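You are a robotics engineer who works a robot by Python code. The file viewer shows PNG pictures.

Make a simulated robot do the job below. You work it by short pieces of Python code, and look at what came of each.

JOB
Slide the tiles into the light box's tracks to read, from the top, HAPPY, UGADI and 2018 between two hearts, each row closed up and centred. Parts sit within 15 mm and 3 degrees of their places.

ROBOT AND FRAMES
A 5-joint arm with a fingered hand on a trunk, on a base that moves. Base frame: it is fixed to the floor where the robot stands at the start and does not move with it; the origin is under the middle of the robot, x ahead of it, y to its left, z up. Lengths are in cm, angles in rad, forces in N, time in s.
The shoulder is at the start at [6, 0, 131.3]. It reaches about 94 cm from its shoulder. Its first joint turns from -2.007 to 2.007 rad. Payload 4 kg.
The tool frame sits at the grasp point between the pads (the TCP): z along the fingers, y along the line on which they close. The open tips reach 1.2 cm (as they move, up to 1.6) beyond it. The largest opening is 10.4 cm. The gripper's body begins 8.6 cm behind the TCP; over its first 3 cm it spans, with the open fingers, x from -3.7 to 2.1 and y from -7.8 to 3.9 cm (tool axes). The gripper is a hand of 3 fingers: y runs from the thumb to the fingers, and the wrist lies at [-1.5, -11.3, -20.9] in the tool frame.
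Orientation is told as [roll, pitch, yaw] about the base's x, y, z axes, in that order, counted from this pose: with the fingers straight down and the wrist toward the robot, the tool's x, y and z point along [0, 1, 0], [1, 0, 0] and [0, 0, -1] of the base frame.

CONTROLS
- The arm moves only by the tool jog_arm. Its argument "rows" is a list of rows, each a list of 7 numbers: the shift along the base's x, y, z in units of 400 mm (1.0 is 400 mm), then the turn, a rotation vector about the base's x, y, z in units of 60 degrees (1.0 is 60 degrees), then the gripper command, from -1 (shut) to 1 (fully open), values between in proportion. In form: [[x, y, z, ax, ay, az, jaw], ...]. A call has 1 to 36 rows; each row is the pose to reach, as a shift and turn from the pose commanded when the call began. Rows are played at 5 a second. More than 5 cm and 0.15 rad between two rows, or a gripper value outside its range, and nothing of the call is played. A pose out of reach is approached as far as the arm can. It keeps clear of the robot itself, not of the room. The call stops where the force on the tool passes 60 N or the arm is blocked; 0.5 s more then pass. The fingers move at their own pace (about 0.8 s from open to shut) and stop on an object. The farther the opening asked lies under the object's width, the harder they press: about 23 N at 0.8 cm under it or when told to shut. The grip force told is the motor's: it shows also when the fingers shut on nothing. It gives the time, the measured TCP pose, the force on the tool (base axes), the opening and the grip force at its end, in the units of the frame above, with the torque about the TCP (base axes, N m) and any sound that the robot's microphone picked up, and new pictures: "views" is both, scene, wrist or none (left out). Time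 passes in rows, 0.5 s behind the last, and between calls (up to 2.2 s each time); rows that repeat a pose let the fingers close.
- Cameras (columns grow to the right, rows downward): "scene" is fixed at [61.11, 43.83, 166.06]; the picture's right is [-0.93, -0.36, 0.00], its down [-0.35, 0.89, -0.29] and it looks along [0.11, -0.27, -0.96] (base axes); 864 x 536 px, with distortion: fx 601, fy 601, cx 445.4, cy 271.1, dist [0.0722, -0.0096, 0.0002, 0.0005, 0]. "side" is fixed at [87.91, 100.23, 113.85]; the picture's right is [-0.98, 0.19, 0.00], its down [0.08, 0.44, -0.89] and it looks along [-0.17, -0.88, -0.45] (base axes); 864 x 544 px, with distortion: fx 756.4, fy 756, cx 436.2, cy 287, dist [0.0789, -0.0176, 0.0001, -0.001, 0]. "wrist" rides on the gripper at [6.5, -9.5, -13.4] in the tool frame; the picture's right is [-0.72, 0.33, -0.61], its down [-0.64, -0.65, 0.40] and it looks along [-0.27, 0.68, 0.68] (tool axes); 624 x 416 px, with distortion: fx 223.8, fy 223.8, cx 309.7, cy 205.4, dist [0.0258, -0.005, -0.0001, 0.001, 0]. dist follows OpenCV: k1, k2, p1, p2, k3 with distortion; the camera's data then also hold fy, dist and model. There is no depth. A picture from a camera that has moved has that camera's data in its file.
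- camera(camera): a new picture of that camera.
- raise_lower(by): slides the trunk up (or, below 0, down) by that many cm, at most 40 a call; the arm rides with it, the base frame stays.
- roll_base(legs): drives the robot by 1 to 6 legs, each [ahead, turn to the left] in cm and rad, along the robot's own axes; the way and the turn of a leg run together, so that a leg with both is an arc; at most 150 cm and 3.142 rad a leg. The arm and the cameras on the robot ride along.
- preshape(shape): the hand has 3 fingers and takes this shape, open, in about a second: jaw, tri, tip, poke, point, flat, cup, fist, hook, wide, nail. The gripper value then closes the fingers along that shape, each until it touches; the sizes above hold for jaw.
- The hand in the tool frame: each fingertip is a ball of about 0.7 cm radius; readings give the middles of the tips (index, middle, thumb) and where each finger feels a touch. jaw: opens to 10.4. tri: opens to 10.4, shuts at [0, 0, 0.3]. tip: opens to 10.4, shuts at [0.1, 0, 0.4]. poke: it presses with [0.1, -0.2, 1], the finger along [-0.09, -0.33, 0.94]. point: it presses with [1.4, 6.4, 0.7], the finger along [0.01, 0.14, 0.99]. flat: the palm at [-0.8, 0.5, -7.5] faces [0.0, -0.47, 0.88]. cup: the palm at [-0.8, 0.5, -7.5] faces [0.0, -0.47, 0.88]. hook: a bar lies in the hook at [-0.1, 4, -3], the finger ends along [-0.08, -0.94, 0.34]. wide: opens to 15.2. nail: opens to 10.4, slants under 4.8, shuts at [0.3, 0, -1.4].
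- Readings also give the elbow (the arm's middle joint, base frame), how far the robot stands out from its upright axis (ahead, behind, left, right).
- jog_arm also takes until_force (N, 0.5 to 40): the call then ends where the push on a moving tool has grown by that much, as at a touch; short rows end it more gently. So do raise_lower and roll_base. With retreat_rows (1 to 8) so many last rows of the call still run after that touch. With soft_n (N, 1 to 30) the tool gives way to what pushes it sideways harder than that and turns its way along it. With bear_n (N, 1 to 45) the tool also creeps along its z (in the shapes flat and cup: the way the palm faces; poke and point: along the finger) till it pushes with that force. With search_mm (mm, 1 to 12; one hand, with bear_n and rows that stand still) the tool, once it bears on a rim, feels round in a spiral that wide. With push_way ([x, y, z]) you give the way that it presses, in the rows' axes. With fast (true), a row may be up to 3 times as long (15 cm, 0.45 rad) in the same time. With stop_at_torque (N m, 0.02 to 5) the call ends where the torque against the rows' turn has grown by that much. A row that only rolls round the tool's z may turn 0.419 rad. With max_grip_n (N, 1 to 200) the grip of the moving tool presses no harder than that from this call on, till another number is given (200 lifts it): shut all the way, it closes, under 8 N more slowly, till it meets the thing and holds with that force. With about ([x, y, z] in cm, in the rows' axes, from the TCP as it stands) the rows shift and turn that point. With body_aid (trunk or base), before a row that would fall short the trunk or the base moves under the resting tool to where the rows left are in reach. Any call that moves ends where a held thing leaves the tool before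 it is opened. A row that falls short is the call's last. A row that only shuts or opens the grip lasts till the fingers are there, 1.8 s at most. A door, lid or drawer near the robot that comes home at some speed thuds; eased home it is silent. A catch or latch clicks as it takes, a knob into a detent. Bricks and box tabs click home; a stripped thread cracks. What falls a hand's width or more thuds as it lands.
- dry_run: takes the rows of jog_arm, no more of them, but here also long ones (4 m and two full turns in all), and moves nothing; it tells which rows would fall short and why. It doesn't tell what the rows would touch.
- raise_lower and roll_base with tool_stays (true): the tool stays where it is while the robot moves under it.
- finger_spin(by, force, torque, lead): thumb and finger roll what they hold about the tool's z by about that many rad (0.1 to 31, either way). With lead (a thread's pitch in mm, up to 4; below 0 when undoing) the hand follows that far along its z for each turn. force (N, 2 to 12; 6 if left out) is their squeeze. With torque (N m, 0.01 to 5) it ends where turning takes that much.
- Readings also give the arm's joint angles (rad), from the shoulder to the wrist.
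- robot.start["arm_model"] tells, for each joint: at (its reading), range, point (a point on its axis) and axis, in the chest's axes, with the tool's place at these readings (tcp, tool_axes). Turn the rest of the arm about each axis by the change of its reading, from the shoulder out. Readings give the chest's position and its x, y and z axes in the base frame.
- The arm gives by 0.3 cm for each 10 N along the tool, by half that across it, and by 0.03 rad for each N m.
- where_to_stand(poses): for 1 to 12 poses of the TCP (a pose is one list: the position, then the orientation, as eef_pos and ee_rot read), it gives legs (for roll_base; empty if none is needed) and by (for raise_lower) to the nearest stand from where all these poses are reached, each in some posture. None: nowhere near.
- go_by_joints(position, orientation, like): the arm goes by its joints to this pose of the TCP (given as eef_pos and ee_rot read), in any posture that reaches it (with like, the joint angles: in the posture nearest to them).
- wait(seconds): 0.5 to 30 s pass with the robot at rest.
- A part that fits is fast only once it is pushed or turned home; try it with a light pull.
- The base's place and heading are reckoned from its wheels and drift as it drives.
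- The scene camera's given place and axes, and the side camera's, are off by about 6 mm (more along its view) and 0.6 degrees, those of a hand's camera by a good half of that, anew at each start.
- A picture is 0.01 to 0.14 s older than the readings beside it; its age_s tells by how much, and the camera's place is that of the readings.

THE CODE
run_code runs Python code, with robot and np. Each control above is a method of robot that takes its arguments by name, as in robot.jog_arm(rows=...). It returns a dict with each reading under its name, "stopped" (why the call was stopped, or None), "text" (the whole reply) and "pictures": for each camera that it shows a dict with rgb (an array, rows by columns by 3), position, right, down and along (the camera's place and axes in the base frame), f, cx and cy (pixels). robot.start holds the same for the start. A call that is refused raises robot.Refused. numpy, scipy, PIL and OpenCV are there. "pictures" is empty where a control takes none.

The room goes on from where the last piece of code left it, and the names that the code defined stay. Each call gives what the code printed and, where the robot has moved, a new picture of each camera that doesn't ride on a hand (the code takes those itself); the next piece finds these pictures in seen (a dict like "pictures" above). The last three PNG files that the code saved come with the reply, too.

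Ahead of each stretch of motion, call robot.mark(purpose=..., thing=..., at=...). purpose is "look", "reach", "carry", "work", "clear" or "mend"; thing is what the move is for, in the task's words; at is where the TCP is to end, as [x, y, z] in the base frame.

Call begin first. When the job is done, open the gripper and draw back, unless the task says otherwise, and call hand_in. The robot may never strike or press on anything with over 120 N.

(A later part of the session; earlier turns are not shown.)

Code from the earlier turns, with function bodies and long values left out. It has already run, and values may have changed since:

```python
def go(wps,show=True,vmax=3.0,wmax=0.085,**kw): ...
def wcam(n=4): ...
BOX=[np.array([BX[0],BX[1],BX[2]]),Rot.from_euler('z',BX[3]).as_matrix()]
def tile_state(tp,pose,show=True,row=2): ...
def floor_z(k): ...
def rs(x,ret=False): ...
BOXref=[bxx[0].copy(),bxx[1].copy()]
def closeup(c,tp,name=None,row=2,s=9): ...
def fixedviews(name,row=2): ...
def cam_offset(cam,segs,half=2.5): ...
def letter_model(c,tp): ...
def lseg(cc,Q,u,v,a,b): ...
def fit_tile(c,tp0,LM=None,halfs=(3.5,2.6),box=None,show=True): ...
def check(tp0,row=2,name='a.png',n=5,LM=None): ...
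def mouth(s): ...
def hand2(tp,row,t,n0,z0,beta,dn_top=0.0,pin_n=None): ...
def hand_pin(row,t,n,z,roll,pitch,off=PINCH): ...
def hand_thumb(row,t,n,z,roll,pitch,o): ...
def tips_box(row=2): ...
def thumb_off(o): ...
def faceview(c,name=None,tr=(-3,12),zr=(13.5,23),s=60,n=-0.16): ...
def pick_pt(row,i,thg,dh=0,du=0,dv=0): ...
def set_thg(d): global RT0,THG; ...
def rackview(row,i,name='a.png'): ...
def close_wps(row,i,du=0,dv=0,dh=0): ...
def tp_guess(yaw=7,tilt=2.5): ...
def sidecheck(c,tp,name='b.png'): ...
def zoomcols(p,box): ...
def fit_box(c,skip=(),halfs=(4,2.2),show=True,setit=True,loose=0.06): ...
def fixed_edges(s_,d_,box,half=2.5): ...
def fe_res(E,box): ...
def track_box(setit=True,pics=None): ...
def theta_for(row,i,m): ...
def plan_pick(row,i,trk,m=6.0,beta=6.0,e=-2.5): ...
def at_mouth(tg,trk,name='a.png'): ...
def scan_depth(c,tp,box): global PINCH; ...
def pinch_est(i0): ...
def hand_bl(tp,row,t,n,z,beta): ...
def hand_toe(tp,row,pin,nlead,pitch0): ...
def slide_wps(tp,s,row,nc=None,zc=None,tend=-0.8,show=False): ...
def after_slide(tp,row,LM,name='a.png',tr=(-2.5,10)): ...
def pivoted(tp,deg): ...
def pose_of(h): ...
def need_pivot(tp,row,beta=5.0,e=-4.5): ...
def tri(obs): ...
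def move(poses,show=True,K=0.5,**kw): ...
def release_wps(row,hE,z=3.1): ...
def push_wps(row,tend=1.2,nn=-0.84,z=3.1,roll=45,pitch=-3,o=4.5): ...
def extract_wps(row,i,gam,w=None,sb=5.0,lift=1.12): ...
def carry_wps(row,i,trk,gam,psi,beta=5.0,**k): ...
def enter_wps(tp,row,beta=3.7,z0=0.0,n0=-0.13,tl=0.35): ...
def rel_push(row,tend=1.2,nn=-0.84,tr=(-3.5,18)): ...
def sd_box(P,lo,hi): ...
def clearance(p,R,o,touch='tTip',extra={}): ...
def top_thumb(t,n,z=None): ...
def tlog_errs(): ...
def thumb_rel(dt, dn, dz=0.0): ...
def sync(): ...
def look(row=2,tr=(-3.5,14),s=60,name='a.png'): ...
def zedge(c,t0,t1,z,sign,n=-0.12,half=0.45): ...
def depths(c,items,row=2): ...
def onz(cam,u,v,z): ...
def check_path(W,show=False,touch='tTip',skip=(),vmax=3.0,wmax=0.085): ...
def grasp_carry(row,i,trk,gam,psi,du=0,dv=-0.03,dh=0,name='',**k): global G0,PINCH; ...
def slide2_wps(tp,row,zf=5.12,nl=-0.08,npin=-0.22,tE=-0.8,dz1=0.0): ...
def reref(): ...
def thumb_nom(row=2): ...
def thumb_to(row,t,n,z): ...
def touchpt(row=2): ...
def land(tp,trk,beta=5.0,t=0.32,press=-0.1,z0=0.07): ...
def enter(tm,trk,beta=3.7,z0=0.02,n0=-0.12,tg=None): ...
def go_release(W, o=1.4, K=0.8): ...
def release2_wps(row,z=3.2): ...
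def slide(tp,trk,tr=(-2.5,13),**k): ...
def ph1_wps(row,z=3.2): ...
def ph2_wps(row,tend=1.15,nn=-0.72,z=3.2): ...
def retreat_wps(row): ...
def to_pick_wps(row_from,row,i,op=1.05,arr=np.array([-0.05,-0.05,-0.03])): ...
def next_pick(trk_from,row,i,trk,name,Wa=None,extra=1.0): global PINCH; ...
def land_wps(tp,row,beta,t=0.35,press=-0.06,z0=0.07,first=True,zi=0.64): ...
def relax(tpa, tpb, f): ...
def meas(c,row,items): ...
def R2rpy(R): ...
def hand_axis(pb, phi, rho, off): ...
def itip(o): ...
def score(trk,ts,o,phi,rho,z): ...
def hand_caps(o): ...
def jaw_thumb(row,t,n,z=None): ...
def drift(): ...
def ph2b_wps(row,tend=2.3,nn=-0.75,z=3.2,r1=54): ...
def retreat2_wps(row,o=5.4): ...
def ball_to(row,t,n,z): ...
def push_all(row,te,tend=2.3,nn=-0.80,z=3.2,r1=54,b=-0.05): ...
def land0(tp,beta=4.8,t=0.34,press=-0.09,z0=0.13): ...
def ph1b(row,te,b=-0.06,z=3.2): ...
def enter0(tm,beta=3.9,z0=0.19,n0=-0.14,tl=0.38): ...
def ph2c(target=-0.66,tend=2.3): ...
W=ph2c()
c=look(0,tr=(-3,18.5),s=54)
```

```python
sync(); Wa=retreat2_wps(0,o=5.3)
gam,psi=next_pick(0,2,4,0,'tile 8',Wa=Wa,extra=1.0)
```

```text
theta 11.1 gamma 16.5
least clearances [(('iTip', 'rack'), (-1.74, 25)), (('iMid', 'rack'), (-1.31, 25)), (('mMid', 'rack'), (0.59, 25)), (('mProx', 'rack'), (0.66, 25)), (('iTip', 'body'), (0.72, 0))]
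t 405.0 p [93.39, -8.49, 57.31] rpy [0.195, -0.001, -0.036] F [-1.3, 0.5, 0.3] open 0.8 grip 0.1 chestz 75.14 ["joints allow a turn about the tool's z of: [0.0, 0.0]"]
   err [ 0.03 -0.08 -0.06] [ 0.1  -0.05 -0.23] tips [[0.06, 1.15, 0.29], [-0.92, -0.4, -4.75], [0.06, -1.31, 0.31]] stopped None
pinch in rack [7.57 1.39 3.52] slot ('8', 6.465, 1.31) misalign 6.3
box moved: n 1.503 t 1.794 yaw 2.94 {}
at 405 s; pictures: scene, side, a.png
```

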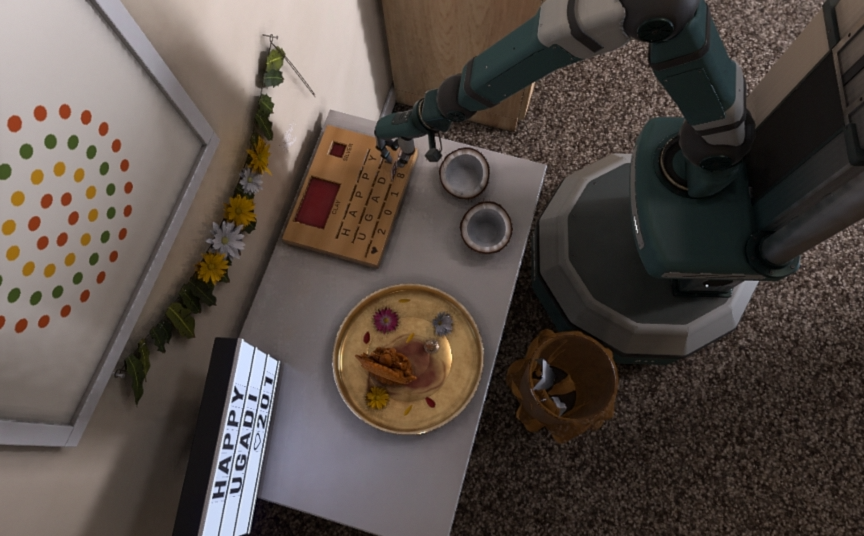

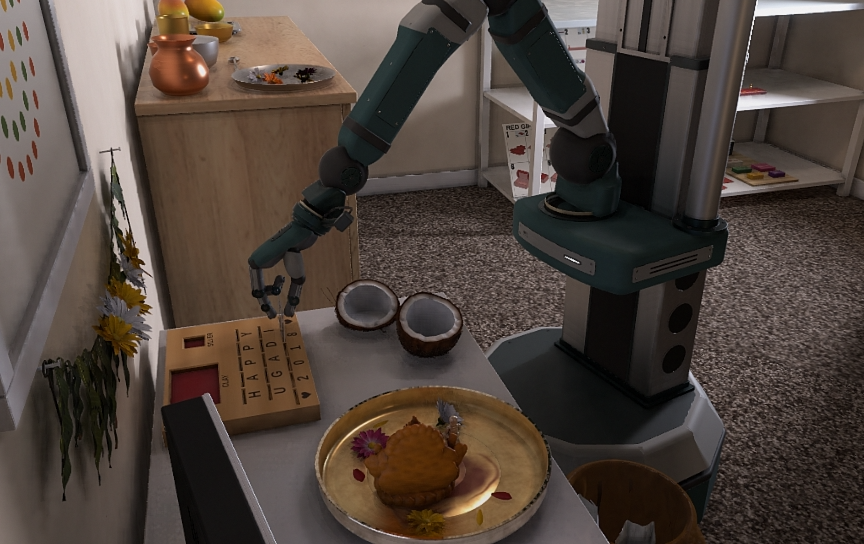

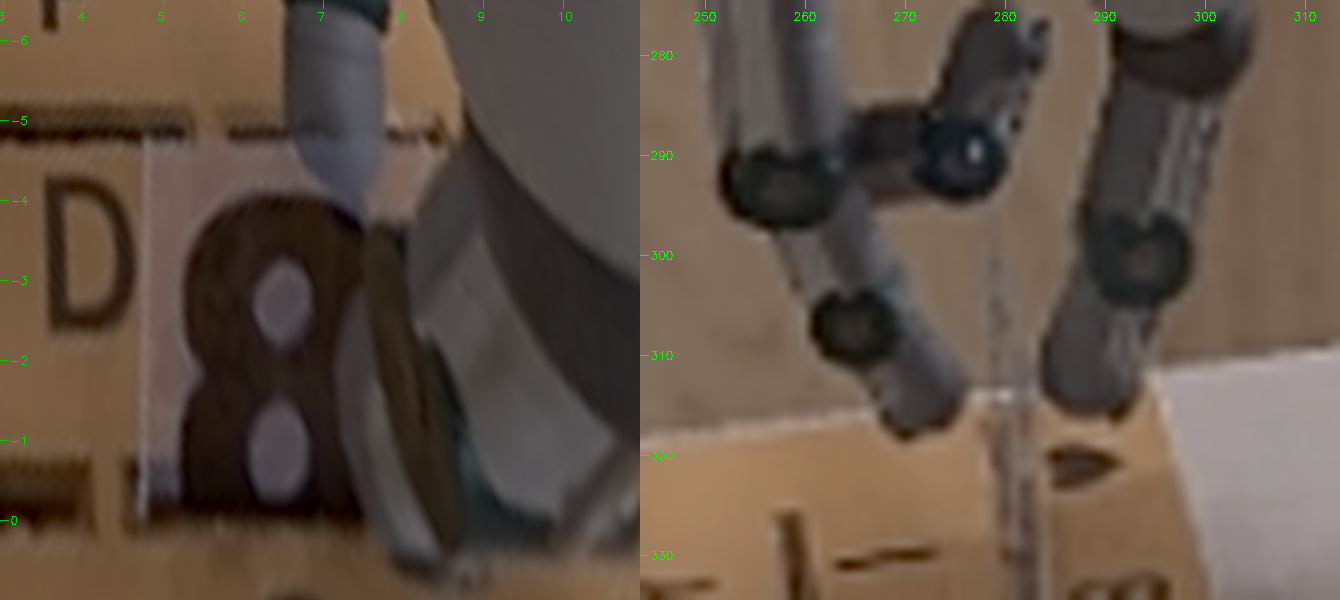

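```python
c,tp,tg=grasp_carry(2,4,0,gam,psi,du=0.0,dv=0.0,dh=0.05,name='tile 8',sb=5.8)
c=wcam(12); fit_box(c); tp=fit_tile(c,tp,halfs=(3.5,2.6)); s=tile_state(tp,c['pose'],row=0); LM=letter_model(c,tp)
```

```text
t 406.4 p [93.36, -8.52, 57.31] rpy [0.195, -0.001, -0.036] F [1.3, -0.7, 1.2] open 0.0 grip 3.3 chestz 75.14 ['mean force: [-0.01, -0.05, 0.23]', 'touch: [[0.12, -0.03, 0.39], -, [0.09, -0.09, 0.24]]', "joints allow a turn about the tool's z of: [0.0, 0.0]"]
   err [ 0.04 -0.01 -0.05] [ 0.11 -0.11 -0.14] tips [[0.15, 0.49, 0.33], [-0.87, -0.45, -5.2], [-0.04, -0.77, 0.26]] stopped None
pinch in rack [7.55 1.35 3.55] slot ('8', 6.465, 1.31) misalign 6.3
PINCH [ 0.1  -0.07  0.31]
extract: w 2.70 sideways -1.88
least clearances [(('iTip', 'rack'), (-1.33, 0)), (('iMid', 'rack'), (-0.95, 0)), (('tTip', 'rack'), (0.13, 4)), (('mMid', 'rack'), (0.95, 0)), (('mProx', 'rack'), (1.02, 0))]
t 411.9 p [100.2, 31.76, 56.78] rpy [0.579, -0.008, 0.058] F [0.1, -0.5, 0.8] open 0.0 grip 3.2 chestz 75.15 ['touch: [[0.13, 0.0, 0.47], -, [0.13, -0.16, 0.28]]', "joints allow a turn about the tool's z of: [0.0, 0.0]"]
   err [-0.25 -0.05 -0.04] [-0.48  0.1   0.24] tips [[0.15, 0.49, 0.33], [-0.91, -0.44, -5.29], [-0.04, -0.77, 0.26]] stopped None
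PINCH [ 0.11 -0.08  0.33]
box: dn 0.10 dt 0.00 dz -0.09 rot [-0.16 -0.01 -0.16] bad: {}
tile: in-plane -15.6 tilt 3.3 yaw 8.7 | pinch 0.73 from right, 1.68 from top | mad 0.07 out 0 n [9, 5, 8, 7] 0
  BL [-0.85 -1.1   0.63] TL [-1.59 -1.21  7.2 ] pinch [-4.04 -1.31  5.24] beta 6.4 toe-out -2.7
beta 3.5 toe-out 0.1 [30.24 -0.09]
beta 5 toe-out -1.3 [31.72  0.15]
box: dn 0.10 dt 0.00 dz -0.09 rot [-0.16 -0.01 -0.16] bad: {}
tile: in-plane -15.6 tilt 3.3 yaw 8.6 | pinch 0.73 from right, 1.68 from top | mad 0.07 out 0 n [9, 5, 8, 7] 0
  BL [-0.85 -1.1   0.62] TL [-1.59 -1.21  7.2 ] pinch [-4.04 -1.31  5.24] beta 6.4 toe-out -2.7
at 412 s; pictures: scene, side, b.png, a.png
```

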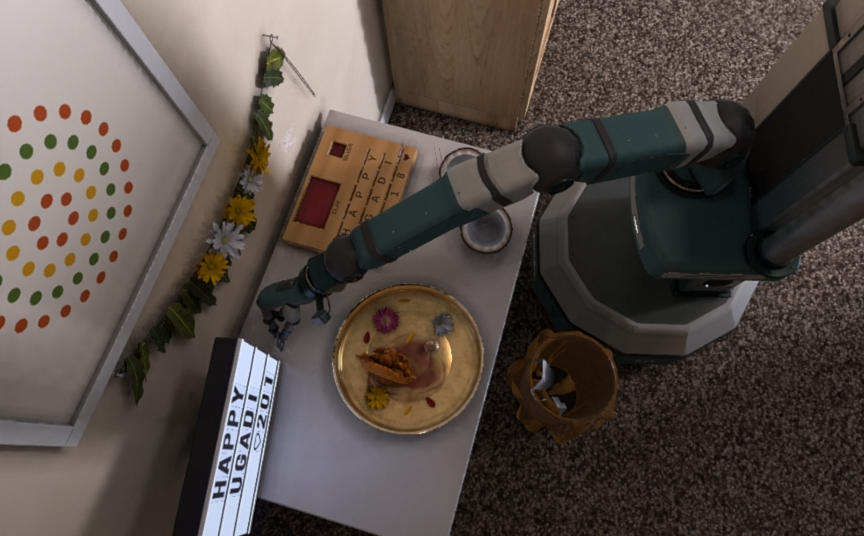

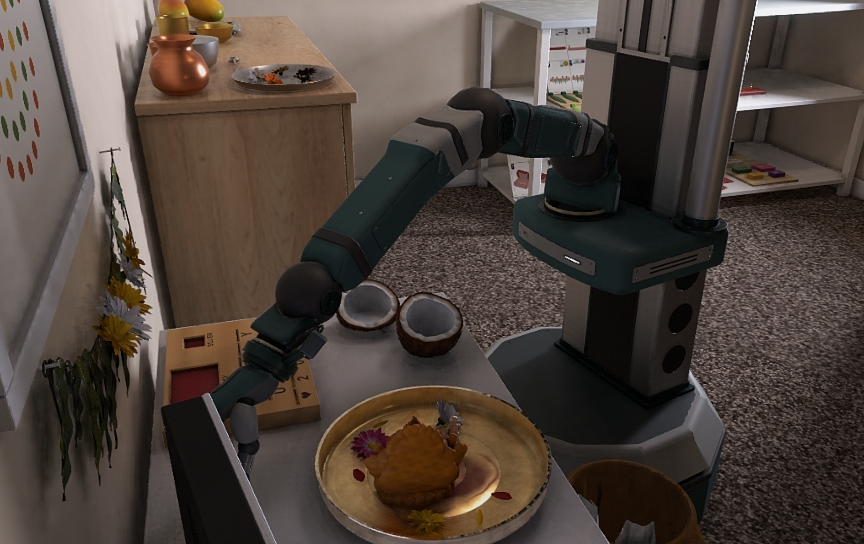

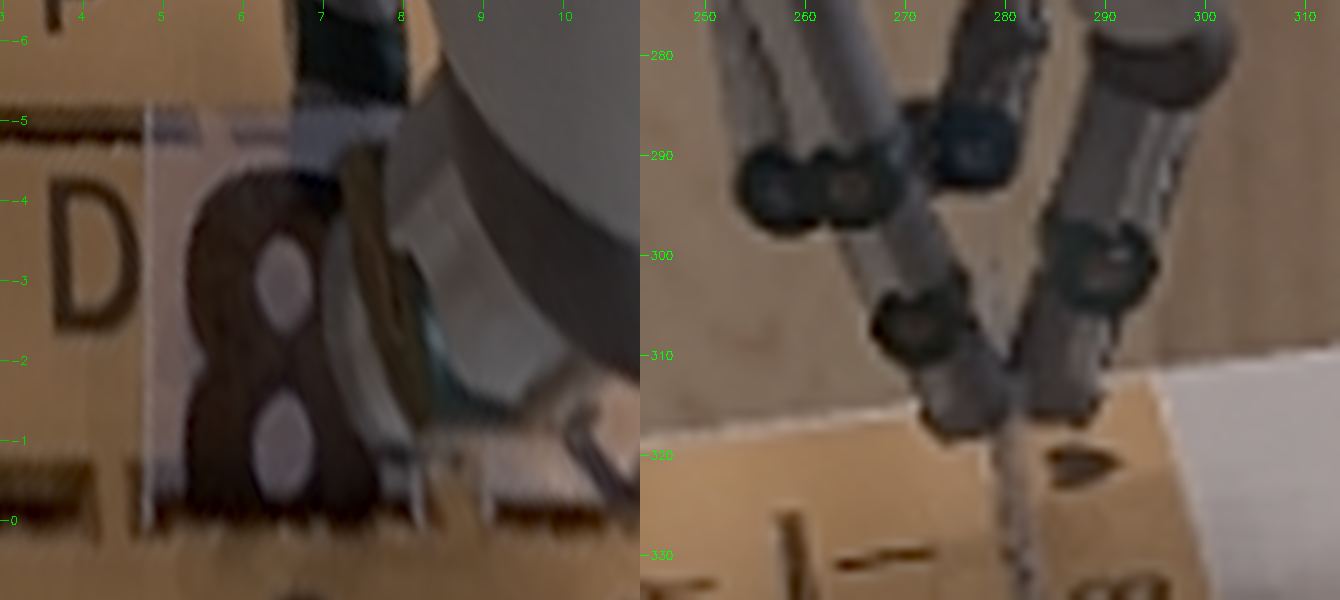

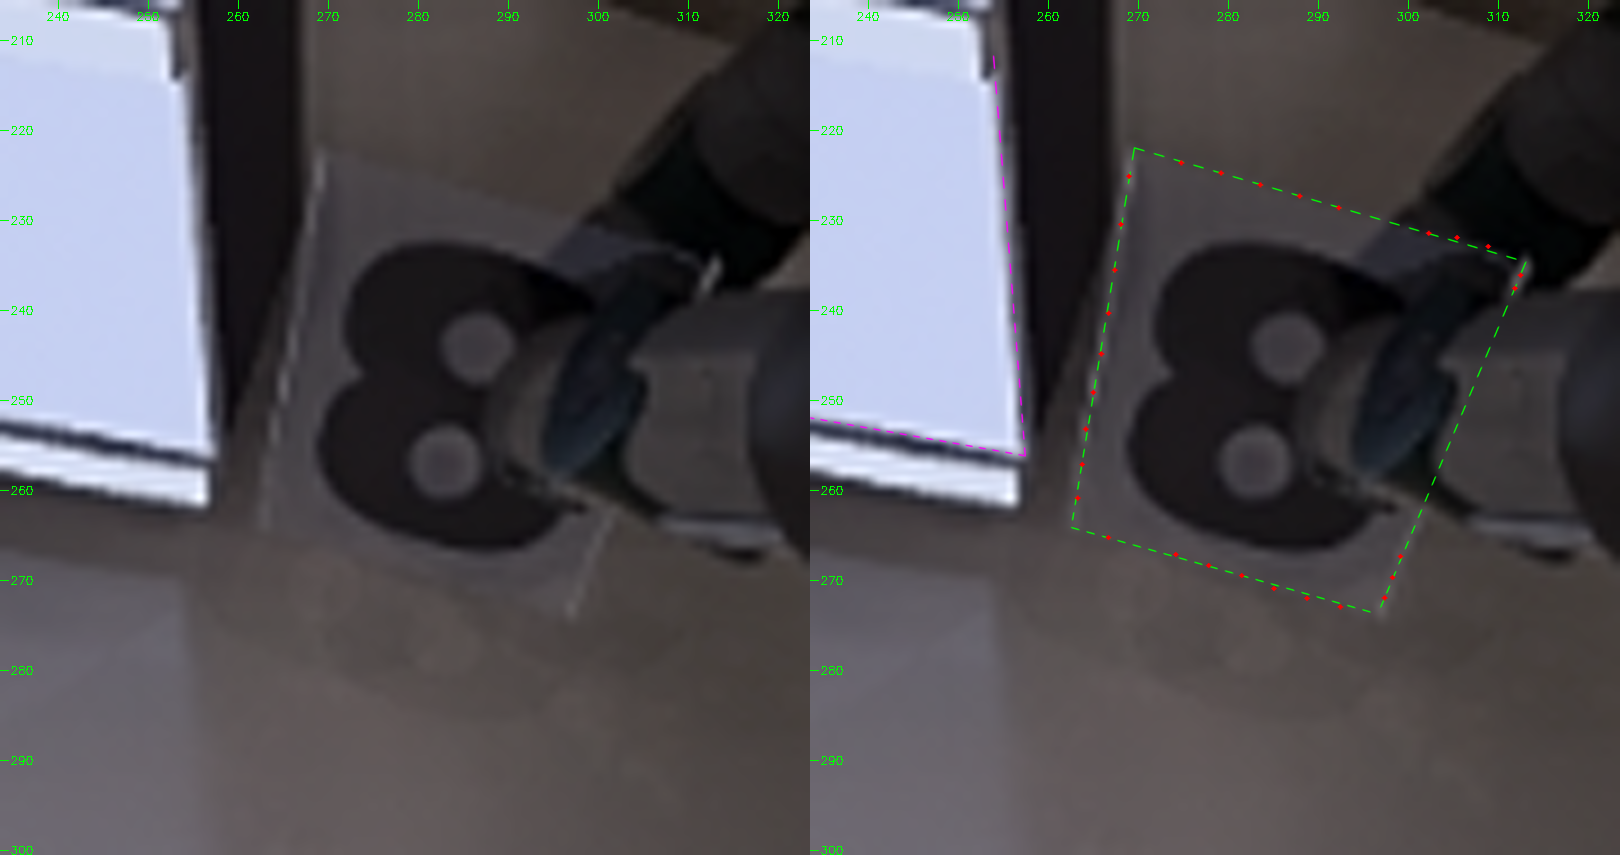

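```python
c,tp1,s=land0(tp,beta=5.2,t=0.36,press=-0.08,z0=0.21)
```

```text
t 413.8 p [101.11, 33.43, 56.52] rpy [0.561, 0.006, 0.079] F [0.2, -0.3, 0.0] open 0.0 grip 3.2 chestz 75.14 ['touch: [[0.21, 0.02, 0.4], -, [0.09, -0.12, 0.36]]', "joints allow a turn about the tool's z of: [0.0, 0.0]"]
   err [0.17 0.03 0.04] [ 0.18  0.16 -0.23] tips [[0.15, 0.49, 0.33], [-0.91, -0.44, -5.29], [-0.04, -0.77, 0.26]] stopped None
box: dn 0.11 dt -0.07 dz -0.08 rot [-0.05  0.04 -0.14] bad: {}
tile: in-plane -14.2 tilt 4.7 yaw 14.7 | pinch 0.73 from right, 1.67 from top | mad 0.04 out 3 n [0, 5, 8, 6] 27
  BL [ 0.51 -0.17  0.34] TL [-0.22 -0.18  6.92] pinch [-2.66  0.02  4.97] beta 6.3 toe-out 4.4
(array([ 0.  , -0.14,  0.28]), array([ 0.  , -0.2 ,  6.94]))
at 414 s; pictures: scene, side, a.png
```

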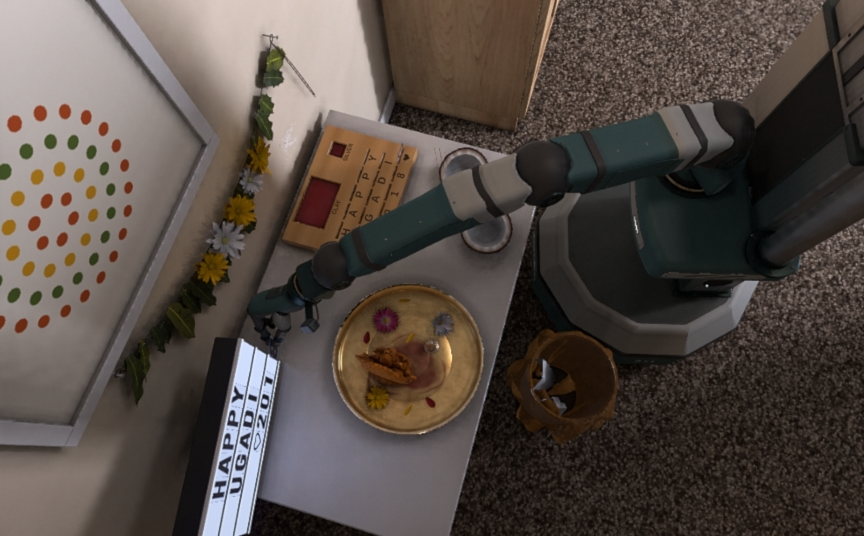

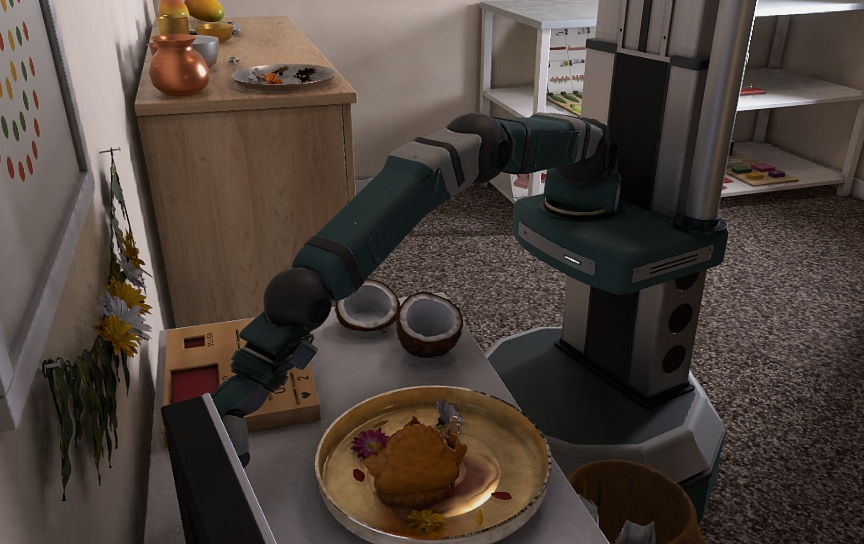

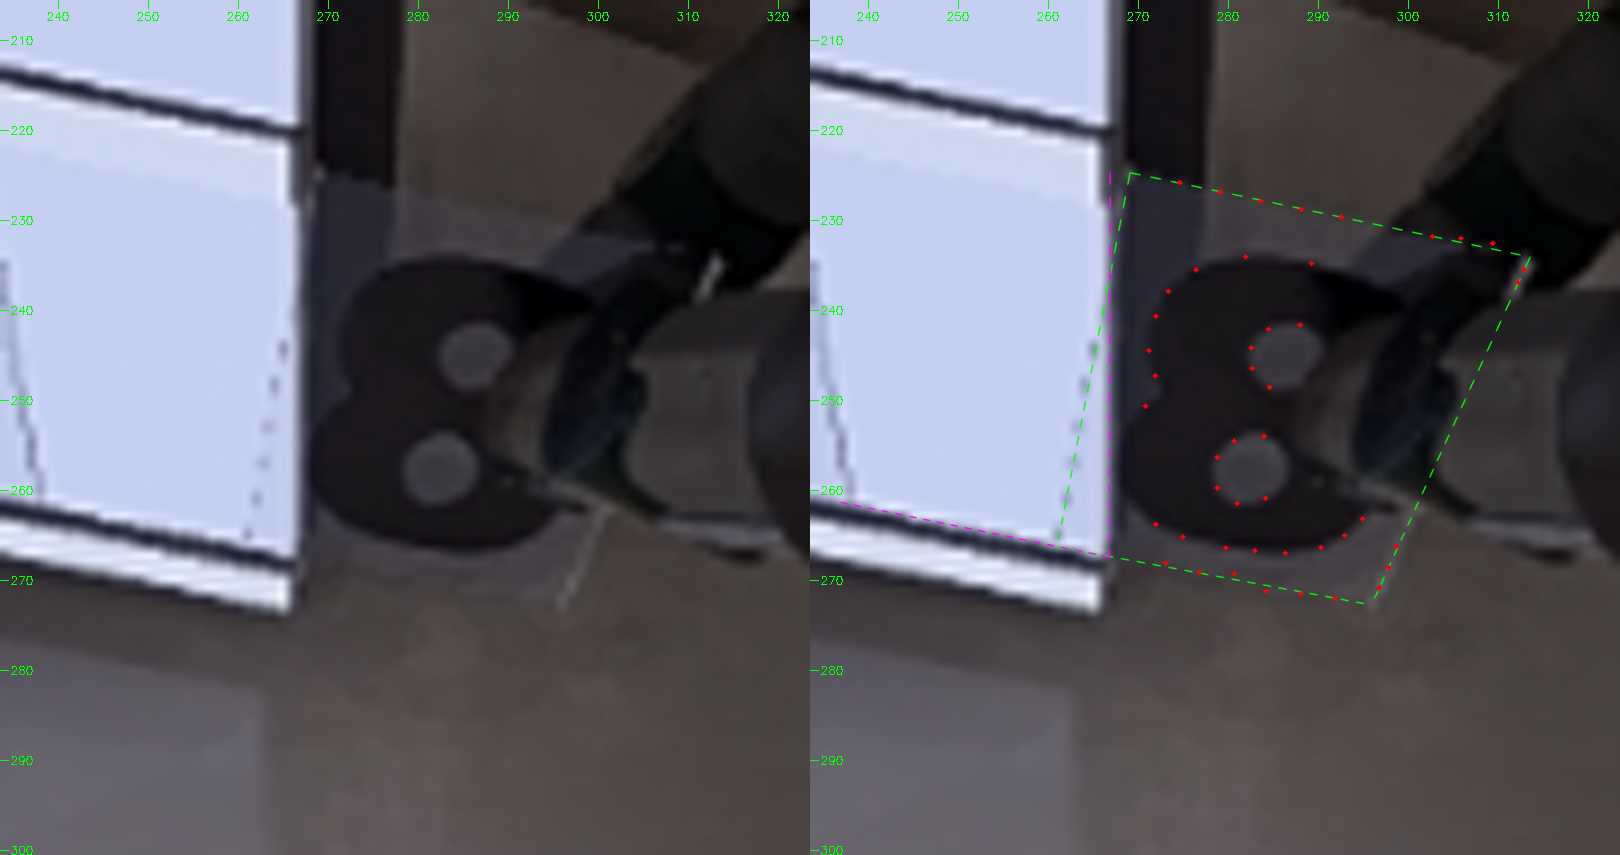

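```python
tm=0.8*tp+0.2*tp1
We=enter_wps(tm,0,beta=4.8,z0=0.24,n0=-0.15,tl=0.38)
print(tile_state(tm,pose_of(We[0]),True,0))
r=go(We[:1],until_force=4,K=0.8)
c,tp1b,s=check(0.5*tp+0.5*tp1,0,'a.png',LM=LM,n=8); print(mouth(s))
```

```text
BL [ 0.45 -0.15  0.28] TL [-0.1  -0.13  6.87] pinch [-2.6  -0.13  4.98] beta 4.8 toe-out 0.1
{'TL': array([-0.1 , -0.13,  6.87]), 'BL': array([ 0.45, -0.15,  0.28]), 'TR': array([-3.47, -0.13,  6.59]), 'BR': array([-2.92, -0.15, -0.01]), 'beta': np.float64(4.799999999999965), 'e': np.float64(0.05505938211311974), 'pin': array([-2.6 , -0.13,  4.98])}
t 414.6 p [100.98, 33.38, 56.54] rpy [0.551, 0.005, 0.087] F [-0.8, 0.0, 0.0] open 0.0 grip 3.0 chestz 75.14 ['touch: [[0.05, 0.02, 0.4], -, [0.08, -0.13, 0.43]]', "joints allow a turn about the tool's z of: [0.0, 0.0]"]
   err [ 0.01 -0.04  0.  ] [ 0.2  -0.04 -0.1 ] tips [[0.15, 0.49, 0.33], [-0.91, -0.44, -5.29], [-0.04, -0.77, 0.26]] stopped None
box: dn 0.08 dt -0.03 dz -0.09 rot [-0.05  0.07 -0.11] bad: {}
tile: in-plane -15.3 tilt 4.6 yaw 11.5 | pinch 0.73 from right, 1.66 from top | mad 0.04 out 2 n [0, 5, 8, 6] 27
  BL [ 0.38 -0.24  0.29] TL [-0.18 -0.17  6.88] pinch [-2.68 -0.1   5.  ] beta 4.9 toe-out 1.8
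(array([ 0.  , -0.23,  0.25]), array([ 0.  , -0.18,  6.9 ]))
at 415 s; pictures: scene, side, a.png
```

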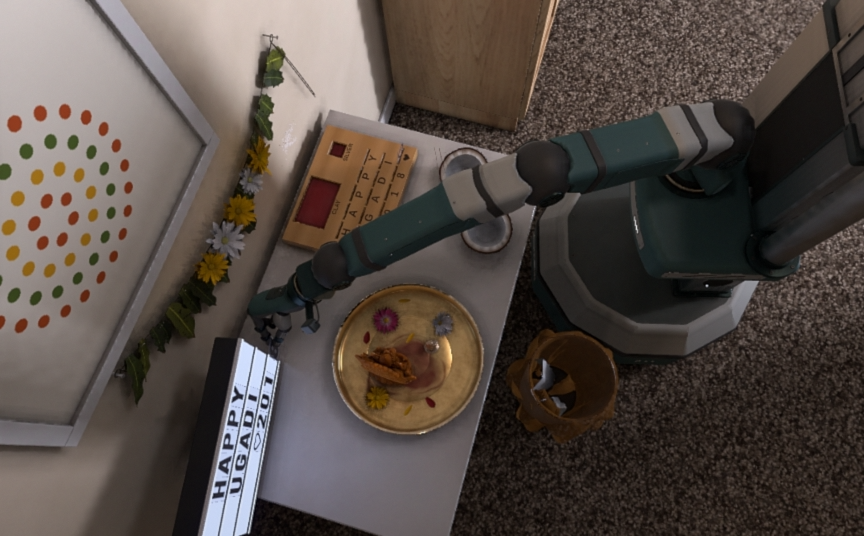

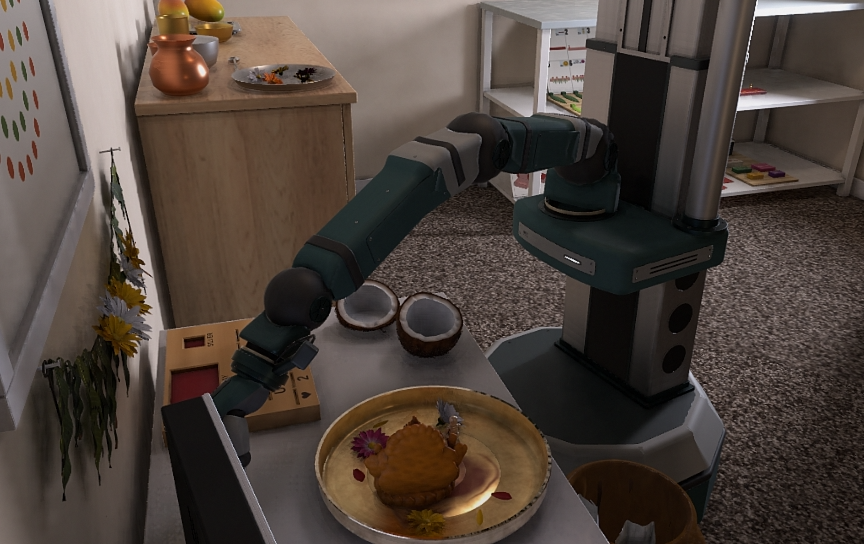

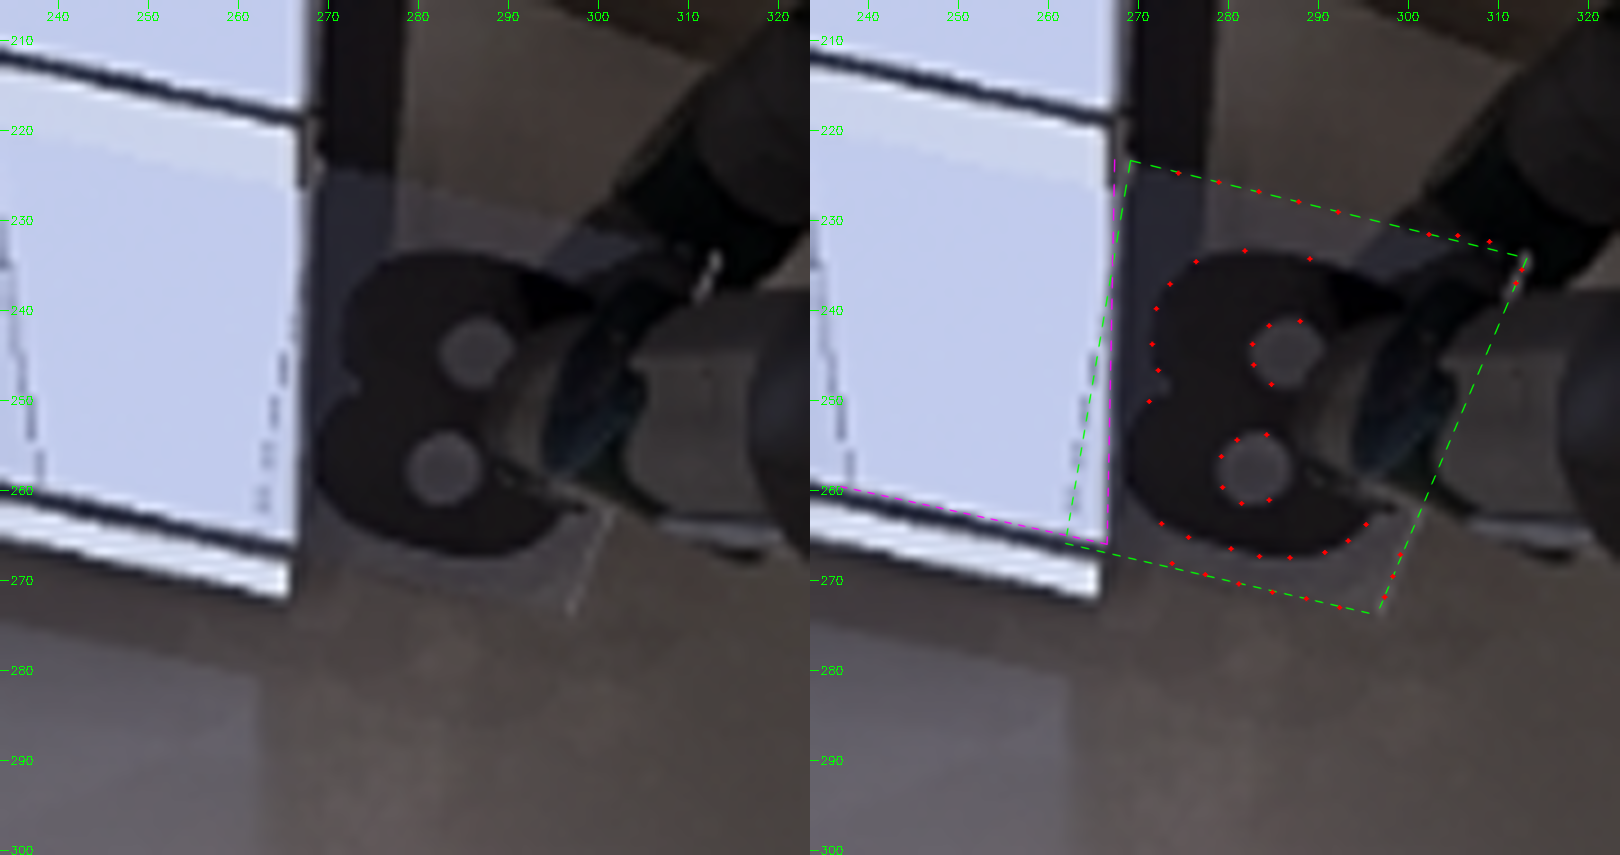

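```python
tm=0.45*tp+0.55*tp1b
We=enter_wps(tm,0,beta=4.8,z0=0.25,n0=-0.17,tl=0.38); tile_state(tm,pose_of(We[1]),True,0)
r=go(We[1:],until_force=4,K=0.8)
c,tp2,s=check(tm,0,'a.png',LM=LM,n=8); print(mouth(s)); faceview(c,'b.png',tr=(-4,7),zr=(floor_z(0)-1,floor_z(0)+7.7),s=90,n=-0.12);
```

```text
BL [ 0.93 -0.18  0.33] TL [ 0.38 -0.16  6.93] pinch [-2.12 -0.12  5.04] beta 4.8 toe-out 0.8
t 415.4 p [100.73, 34.07, 56.64] rpy [0.548, 0.004, 0.093] F [-0.7, -0.5, -0.5] open 0.0 grip 3.9 chestz 75.14 ['touch: [[0.15, 0.11, 0.43], -, [0.06, -0.12, 0.41]]', "joints allow a turn about the tool's z of: [0.0, 0.0]"]
   err [-0.07  0.12  0.06] [-0.1   0.11 -0.02] tips [[0.15, 0.49, 0.33], [-0.91, -0.44, -5.29], [-0.04, -0.77, 0.26]] stopped None
box: dn 0.10 dt 0.05 dz -0.06 rot [-0.04  0.04 -0.16] bad: {'back': -0.41, 'face0': 1.27}
tile: in-plane -15.4 tilt 3.6 yaw 11.2 | pinch 0.73 from right, 1.66 from top | mad 0.05 out 1 n [0, 5, 6, 5] 22
  BL [ 0.97 -0.23  0.34] TL [ 0.43 -0.26  6.94] pinch [-2.08 -0.17  5.07] beta 4.7 toe-out 1.7
(array([ 0.  , -0.2 ,  0.26]), array([ 0.  , -0.25,  6.9 ]))
at 415 s; pictures: scene, side, a.png, b.png
```

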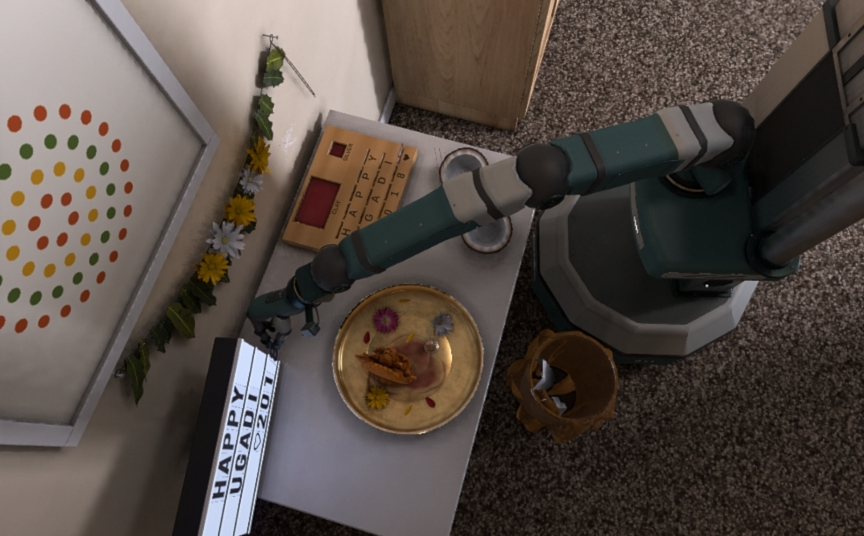

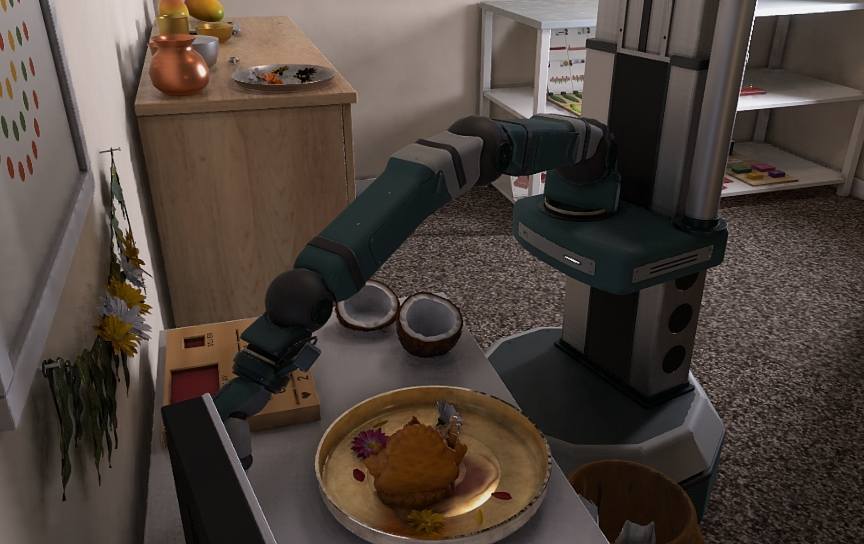

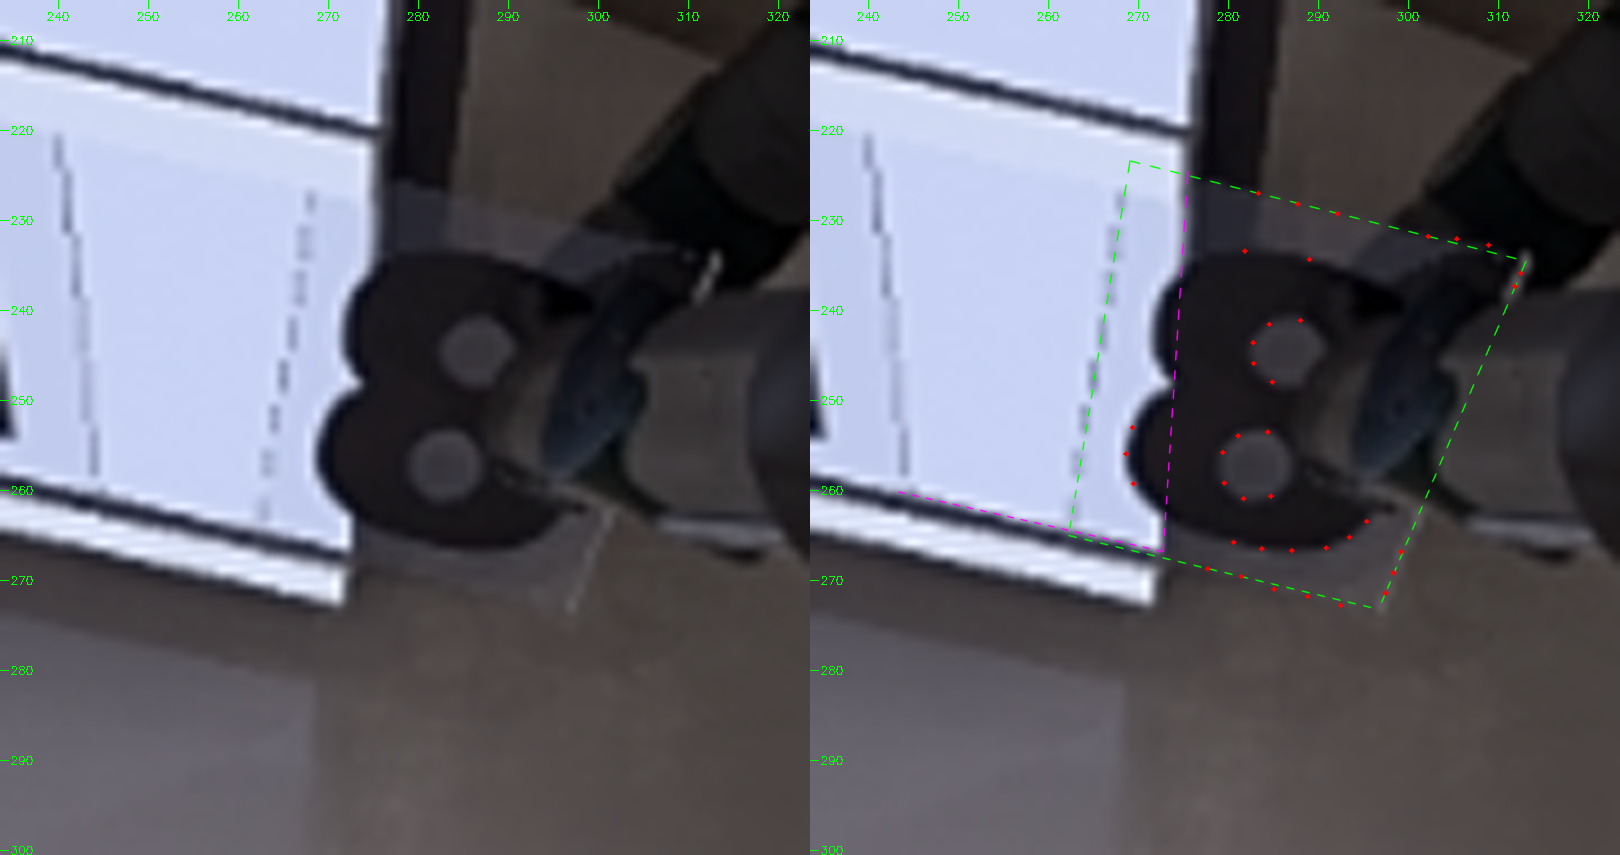

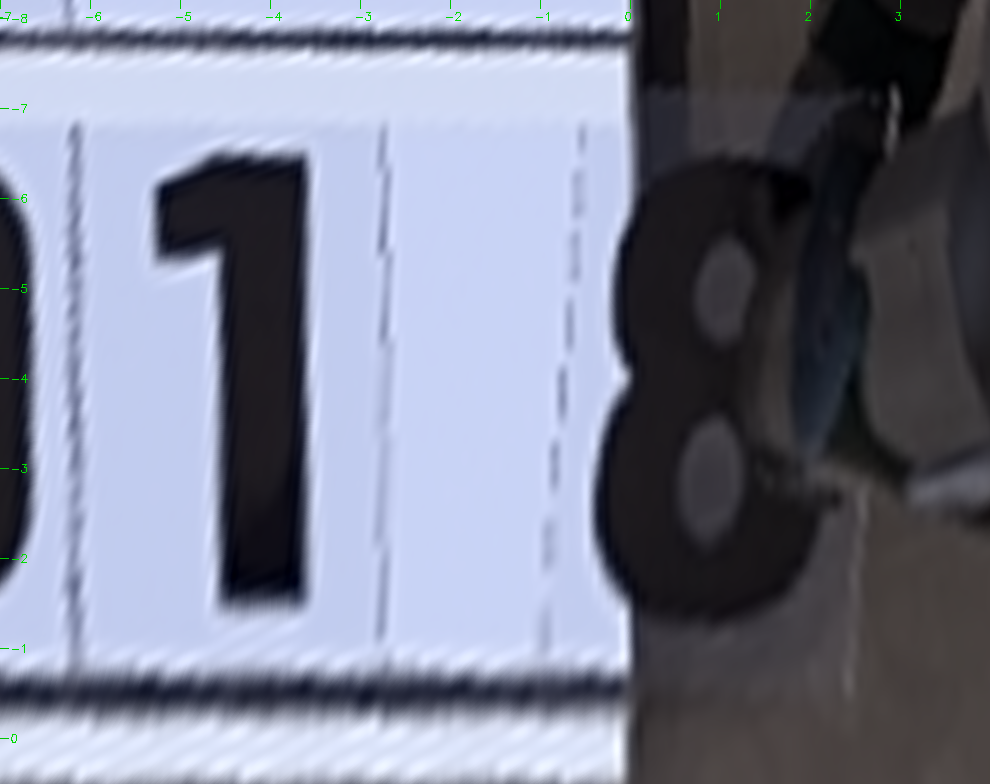

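```python
tq=relax(tp,tp2,0.6)
for nl in (-0.16,-0.19,-0.22):
    W=slide2_wps(tq,0,nl=nl,npin=-0.24,zf=5.33,tE=-0.8,dz1=0.0); s=tile_state(tq,pose_of(W[-1]),True,0); print(nl,mouth(s))
    if s['beta']<5.6: break
W=slide2_wps(tq,0,nl=nl,npin=-0.24,zf=5.33,tE=-0.8)
out=slide(tq,0,nl=nl,npin=-0.24,zf=5.33,tE=-0.8,dz1=0.0)
```

```text
BL [ 2.5  -0.16  0.62] TL [ 1.6  -0.16  7.18] pinch [-0.8  -0.24  5.17] beta 7.8 toe-out -1.7
-0.16 (array([ 0.  , -0.23,  0.27]), array([ 0.  , -0.21,  6.96]))
  BL [ 2.45 -0.19  0.58] TL [ 1.63 -0.19  7.15] pinch [-0.8  -0.24  5.17] beta 7.1 toe-out -1.1
-0.19 (array([ 0.  , -0.24,  0.27]), array([ 0.  , -0.22,  6.94]))
  BL [ 2.39 -0.22  0.54] TL [ 1.65 -0.22  7.11] pinch [-0.8  -0.24  5.17] beta 6.4 toe-out -0.4
-0.22 (array([ 0.  , -0.24,  0.27]), array([ 0.  , -0.23,  6.93]))
  BL [ 1.59 -0.22  0.48] TL [ 0.81 -0.22  7.06] pinch [-1.63 -0.28  5.1 ] beta 6.8 toe-out -1.3
  BL [ 2.39 -0.22  0.54] TL [ 1.65 -0.22  7.11] pinch [-0.8  -0.24  5.17] beta 6.4 toe-out -0.4
t 416.9 p [100.29, 35.13, 56.65] rpy [0.578, 0.01, 0.085] F [1.4, -0.7, 0.4] open 0.0 grip 2.9 chestz 75.15 ['touch: [[0.08, 0.01, 0.35], -, [0.09, -0.13, 0.31]]', "joints allow a turn about the tool's z of: [0.0, 0.0]"]
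   err [-0.07 -0.11 -0.09] [-0.05 -0.02  0.07] tips [[0.15, 0.49, 0.33], [-0.91, -0.44, -5.29], [-0.04, -0.77, 0.26]] stopped None
box: dn 0.08 dt 0.00 dz -0.14 rot [-0.02  0.08 -0.05] bad: {'back': -0.52, 'face0': 0.54}
tile: in-plane -18.6 tilt 2.3 yaw 8.0 | pinch 0.73 from right, 1.68 from top | mad 0.06 out 0 n [0, 5, 3, 2] 24
  BL [ 2.09 -0.17  0.38] TL [ 1.72 -0.22  6.99] pinch [-0.84 -0.32  5.15] beta 3.2 toe-out -2.4
(array([ 0.  , -0.25,  0.26]), array([-0.  , -0.29,  6.89]))
at 417 s; pictures: scene, side, a.png
```

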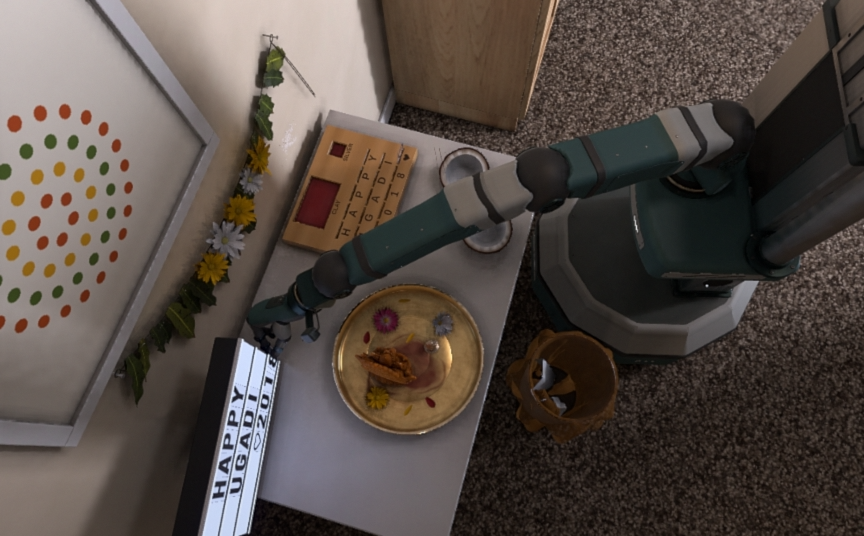

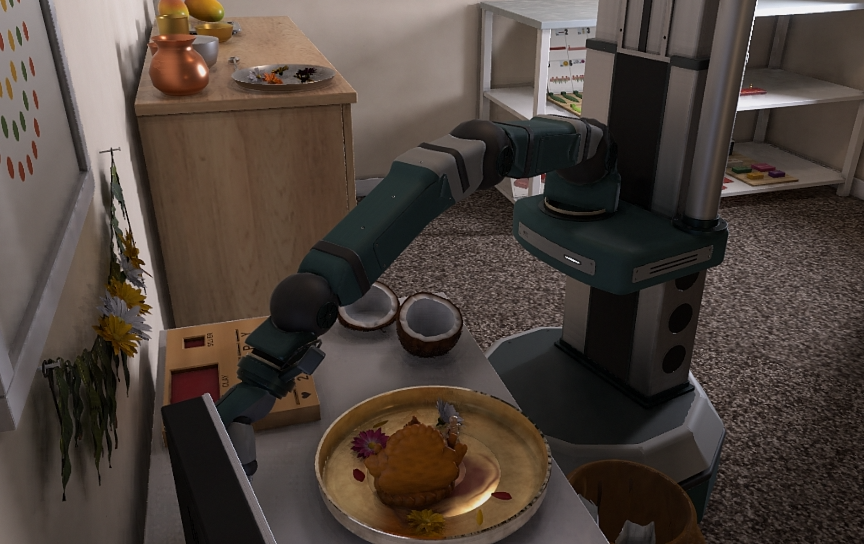

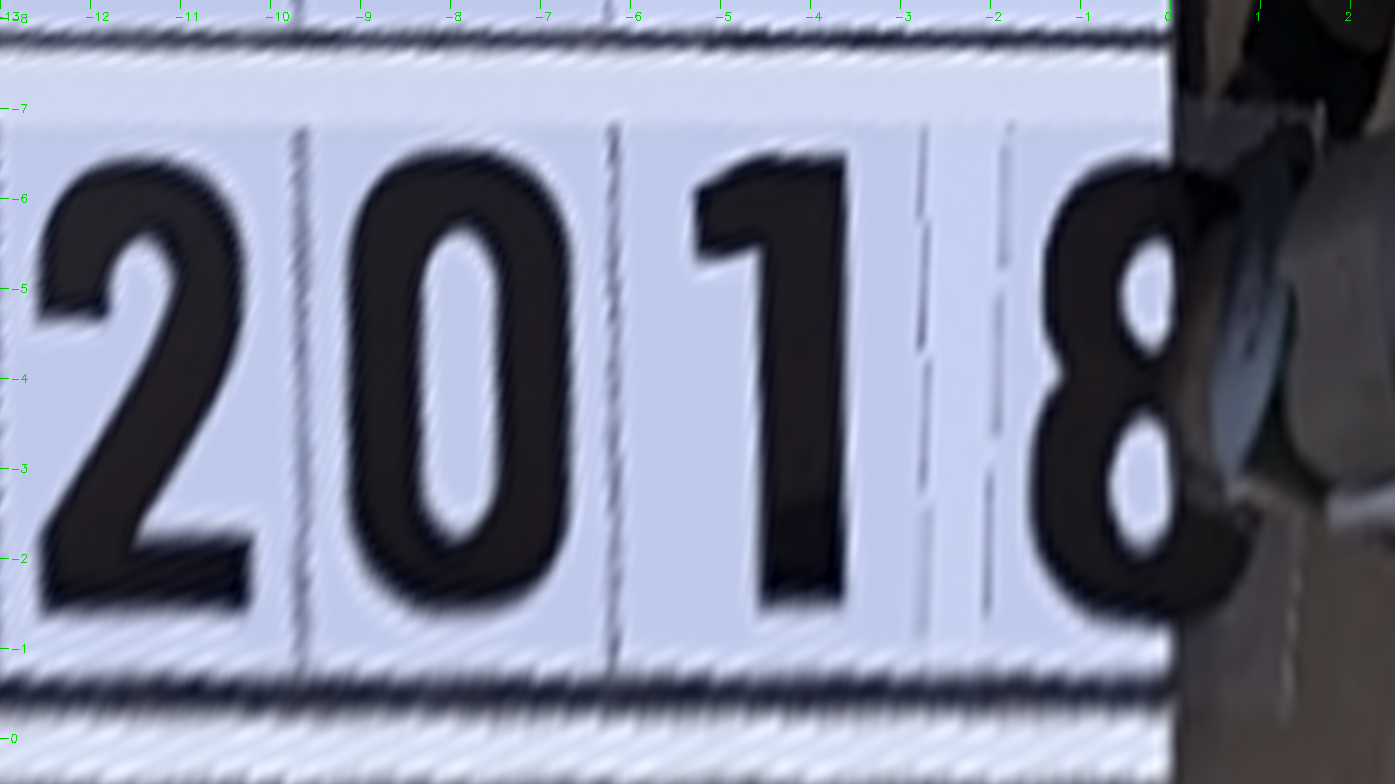

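```python
W=release2_wps(0); check_path(W)
robot.mark(purpose='clear',thing='tile 8',at=list(map(float,W[-1][0])))
r=go_release(W); c=look(0,tr=(-4,15),s=58)
```

```text
least clearances [(('iTip', 'body'), (0.97, 0)), (('tTip', 'rail1'), (1.54, 0)), (('iMid', 'body'), (1.77, 0)), (('iTip', 'rail1'), (1.85, 0)), (('tTip', 'body'), (1.86, 0))]
t 419.4 p [104.06, 33.1, 54.88] rpy [0.782, -0.054, -0.061] F [0.5, 0.5, -0.3] open 4.36 grip 0.0 chestz 75.14 ["joints allow a turn about the tool's z of: [0.0, 0.0]"]
   err [ 0.15 -0.03  0.05] rows 7 time 2.5 None
box: dn 0.04 dt -0.08 dz -0.10 rot [-0.08  0.03 -0.17] bad: {'face0': 1.36}
[[-4.69  5.73  3.42]
 [-7.53  1.13  6.23]
 [-2.79  0.11  3.1 ]]
at 419 s; pictures: scene, side, a.png
```

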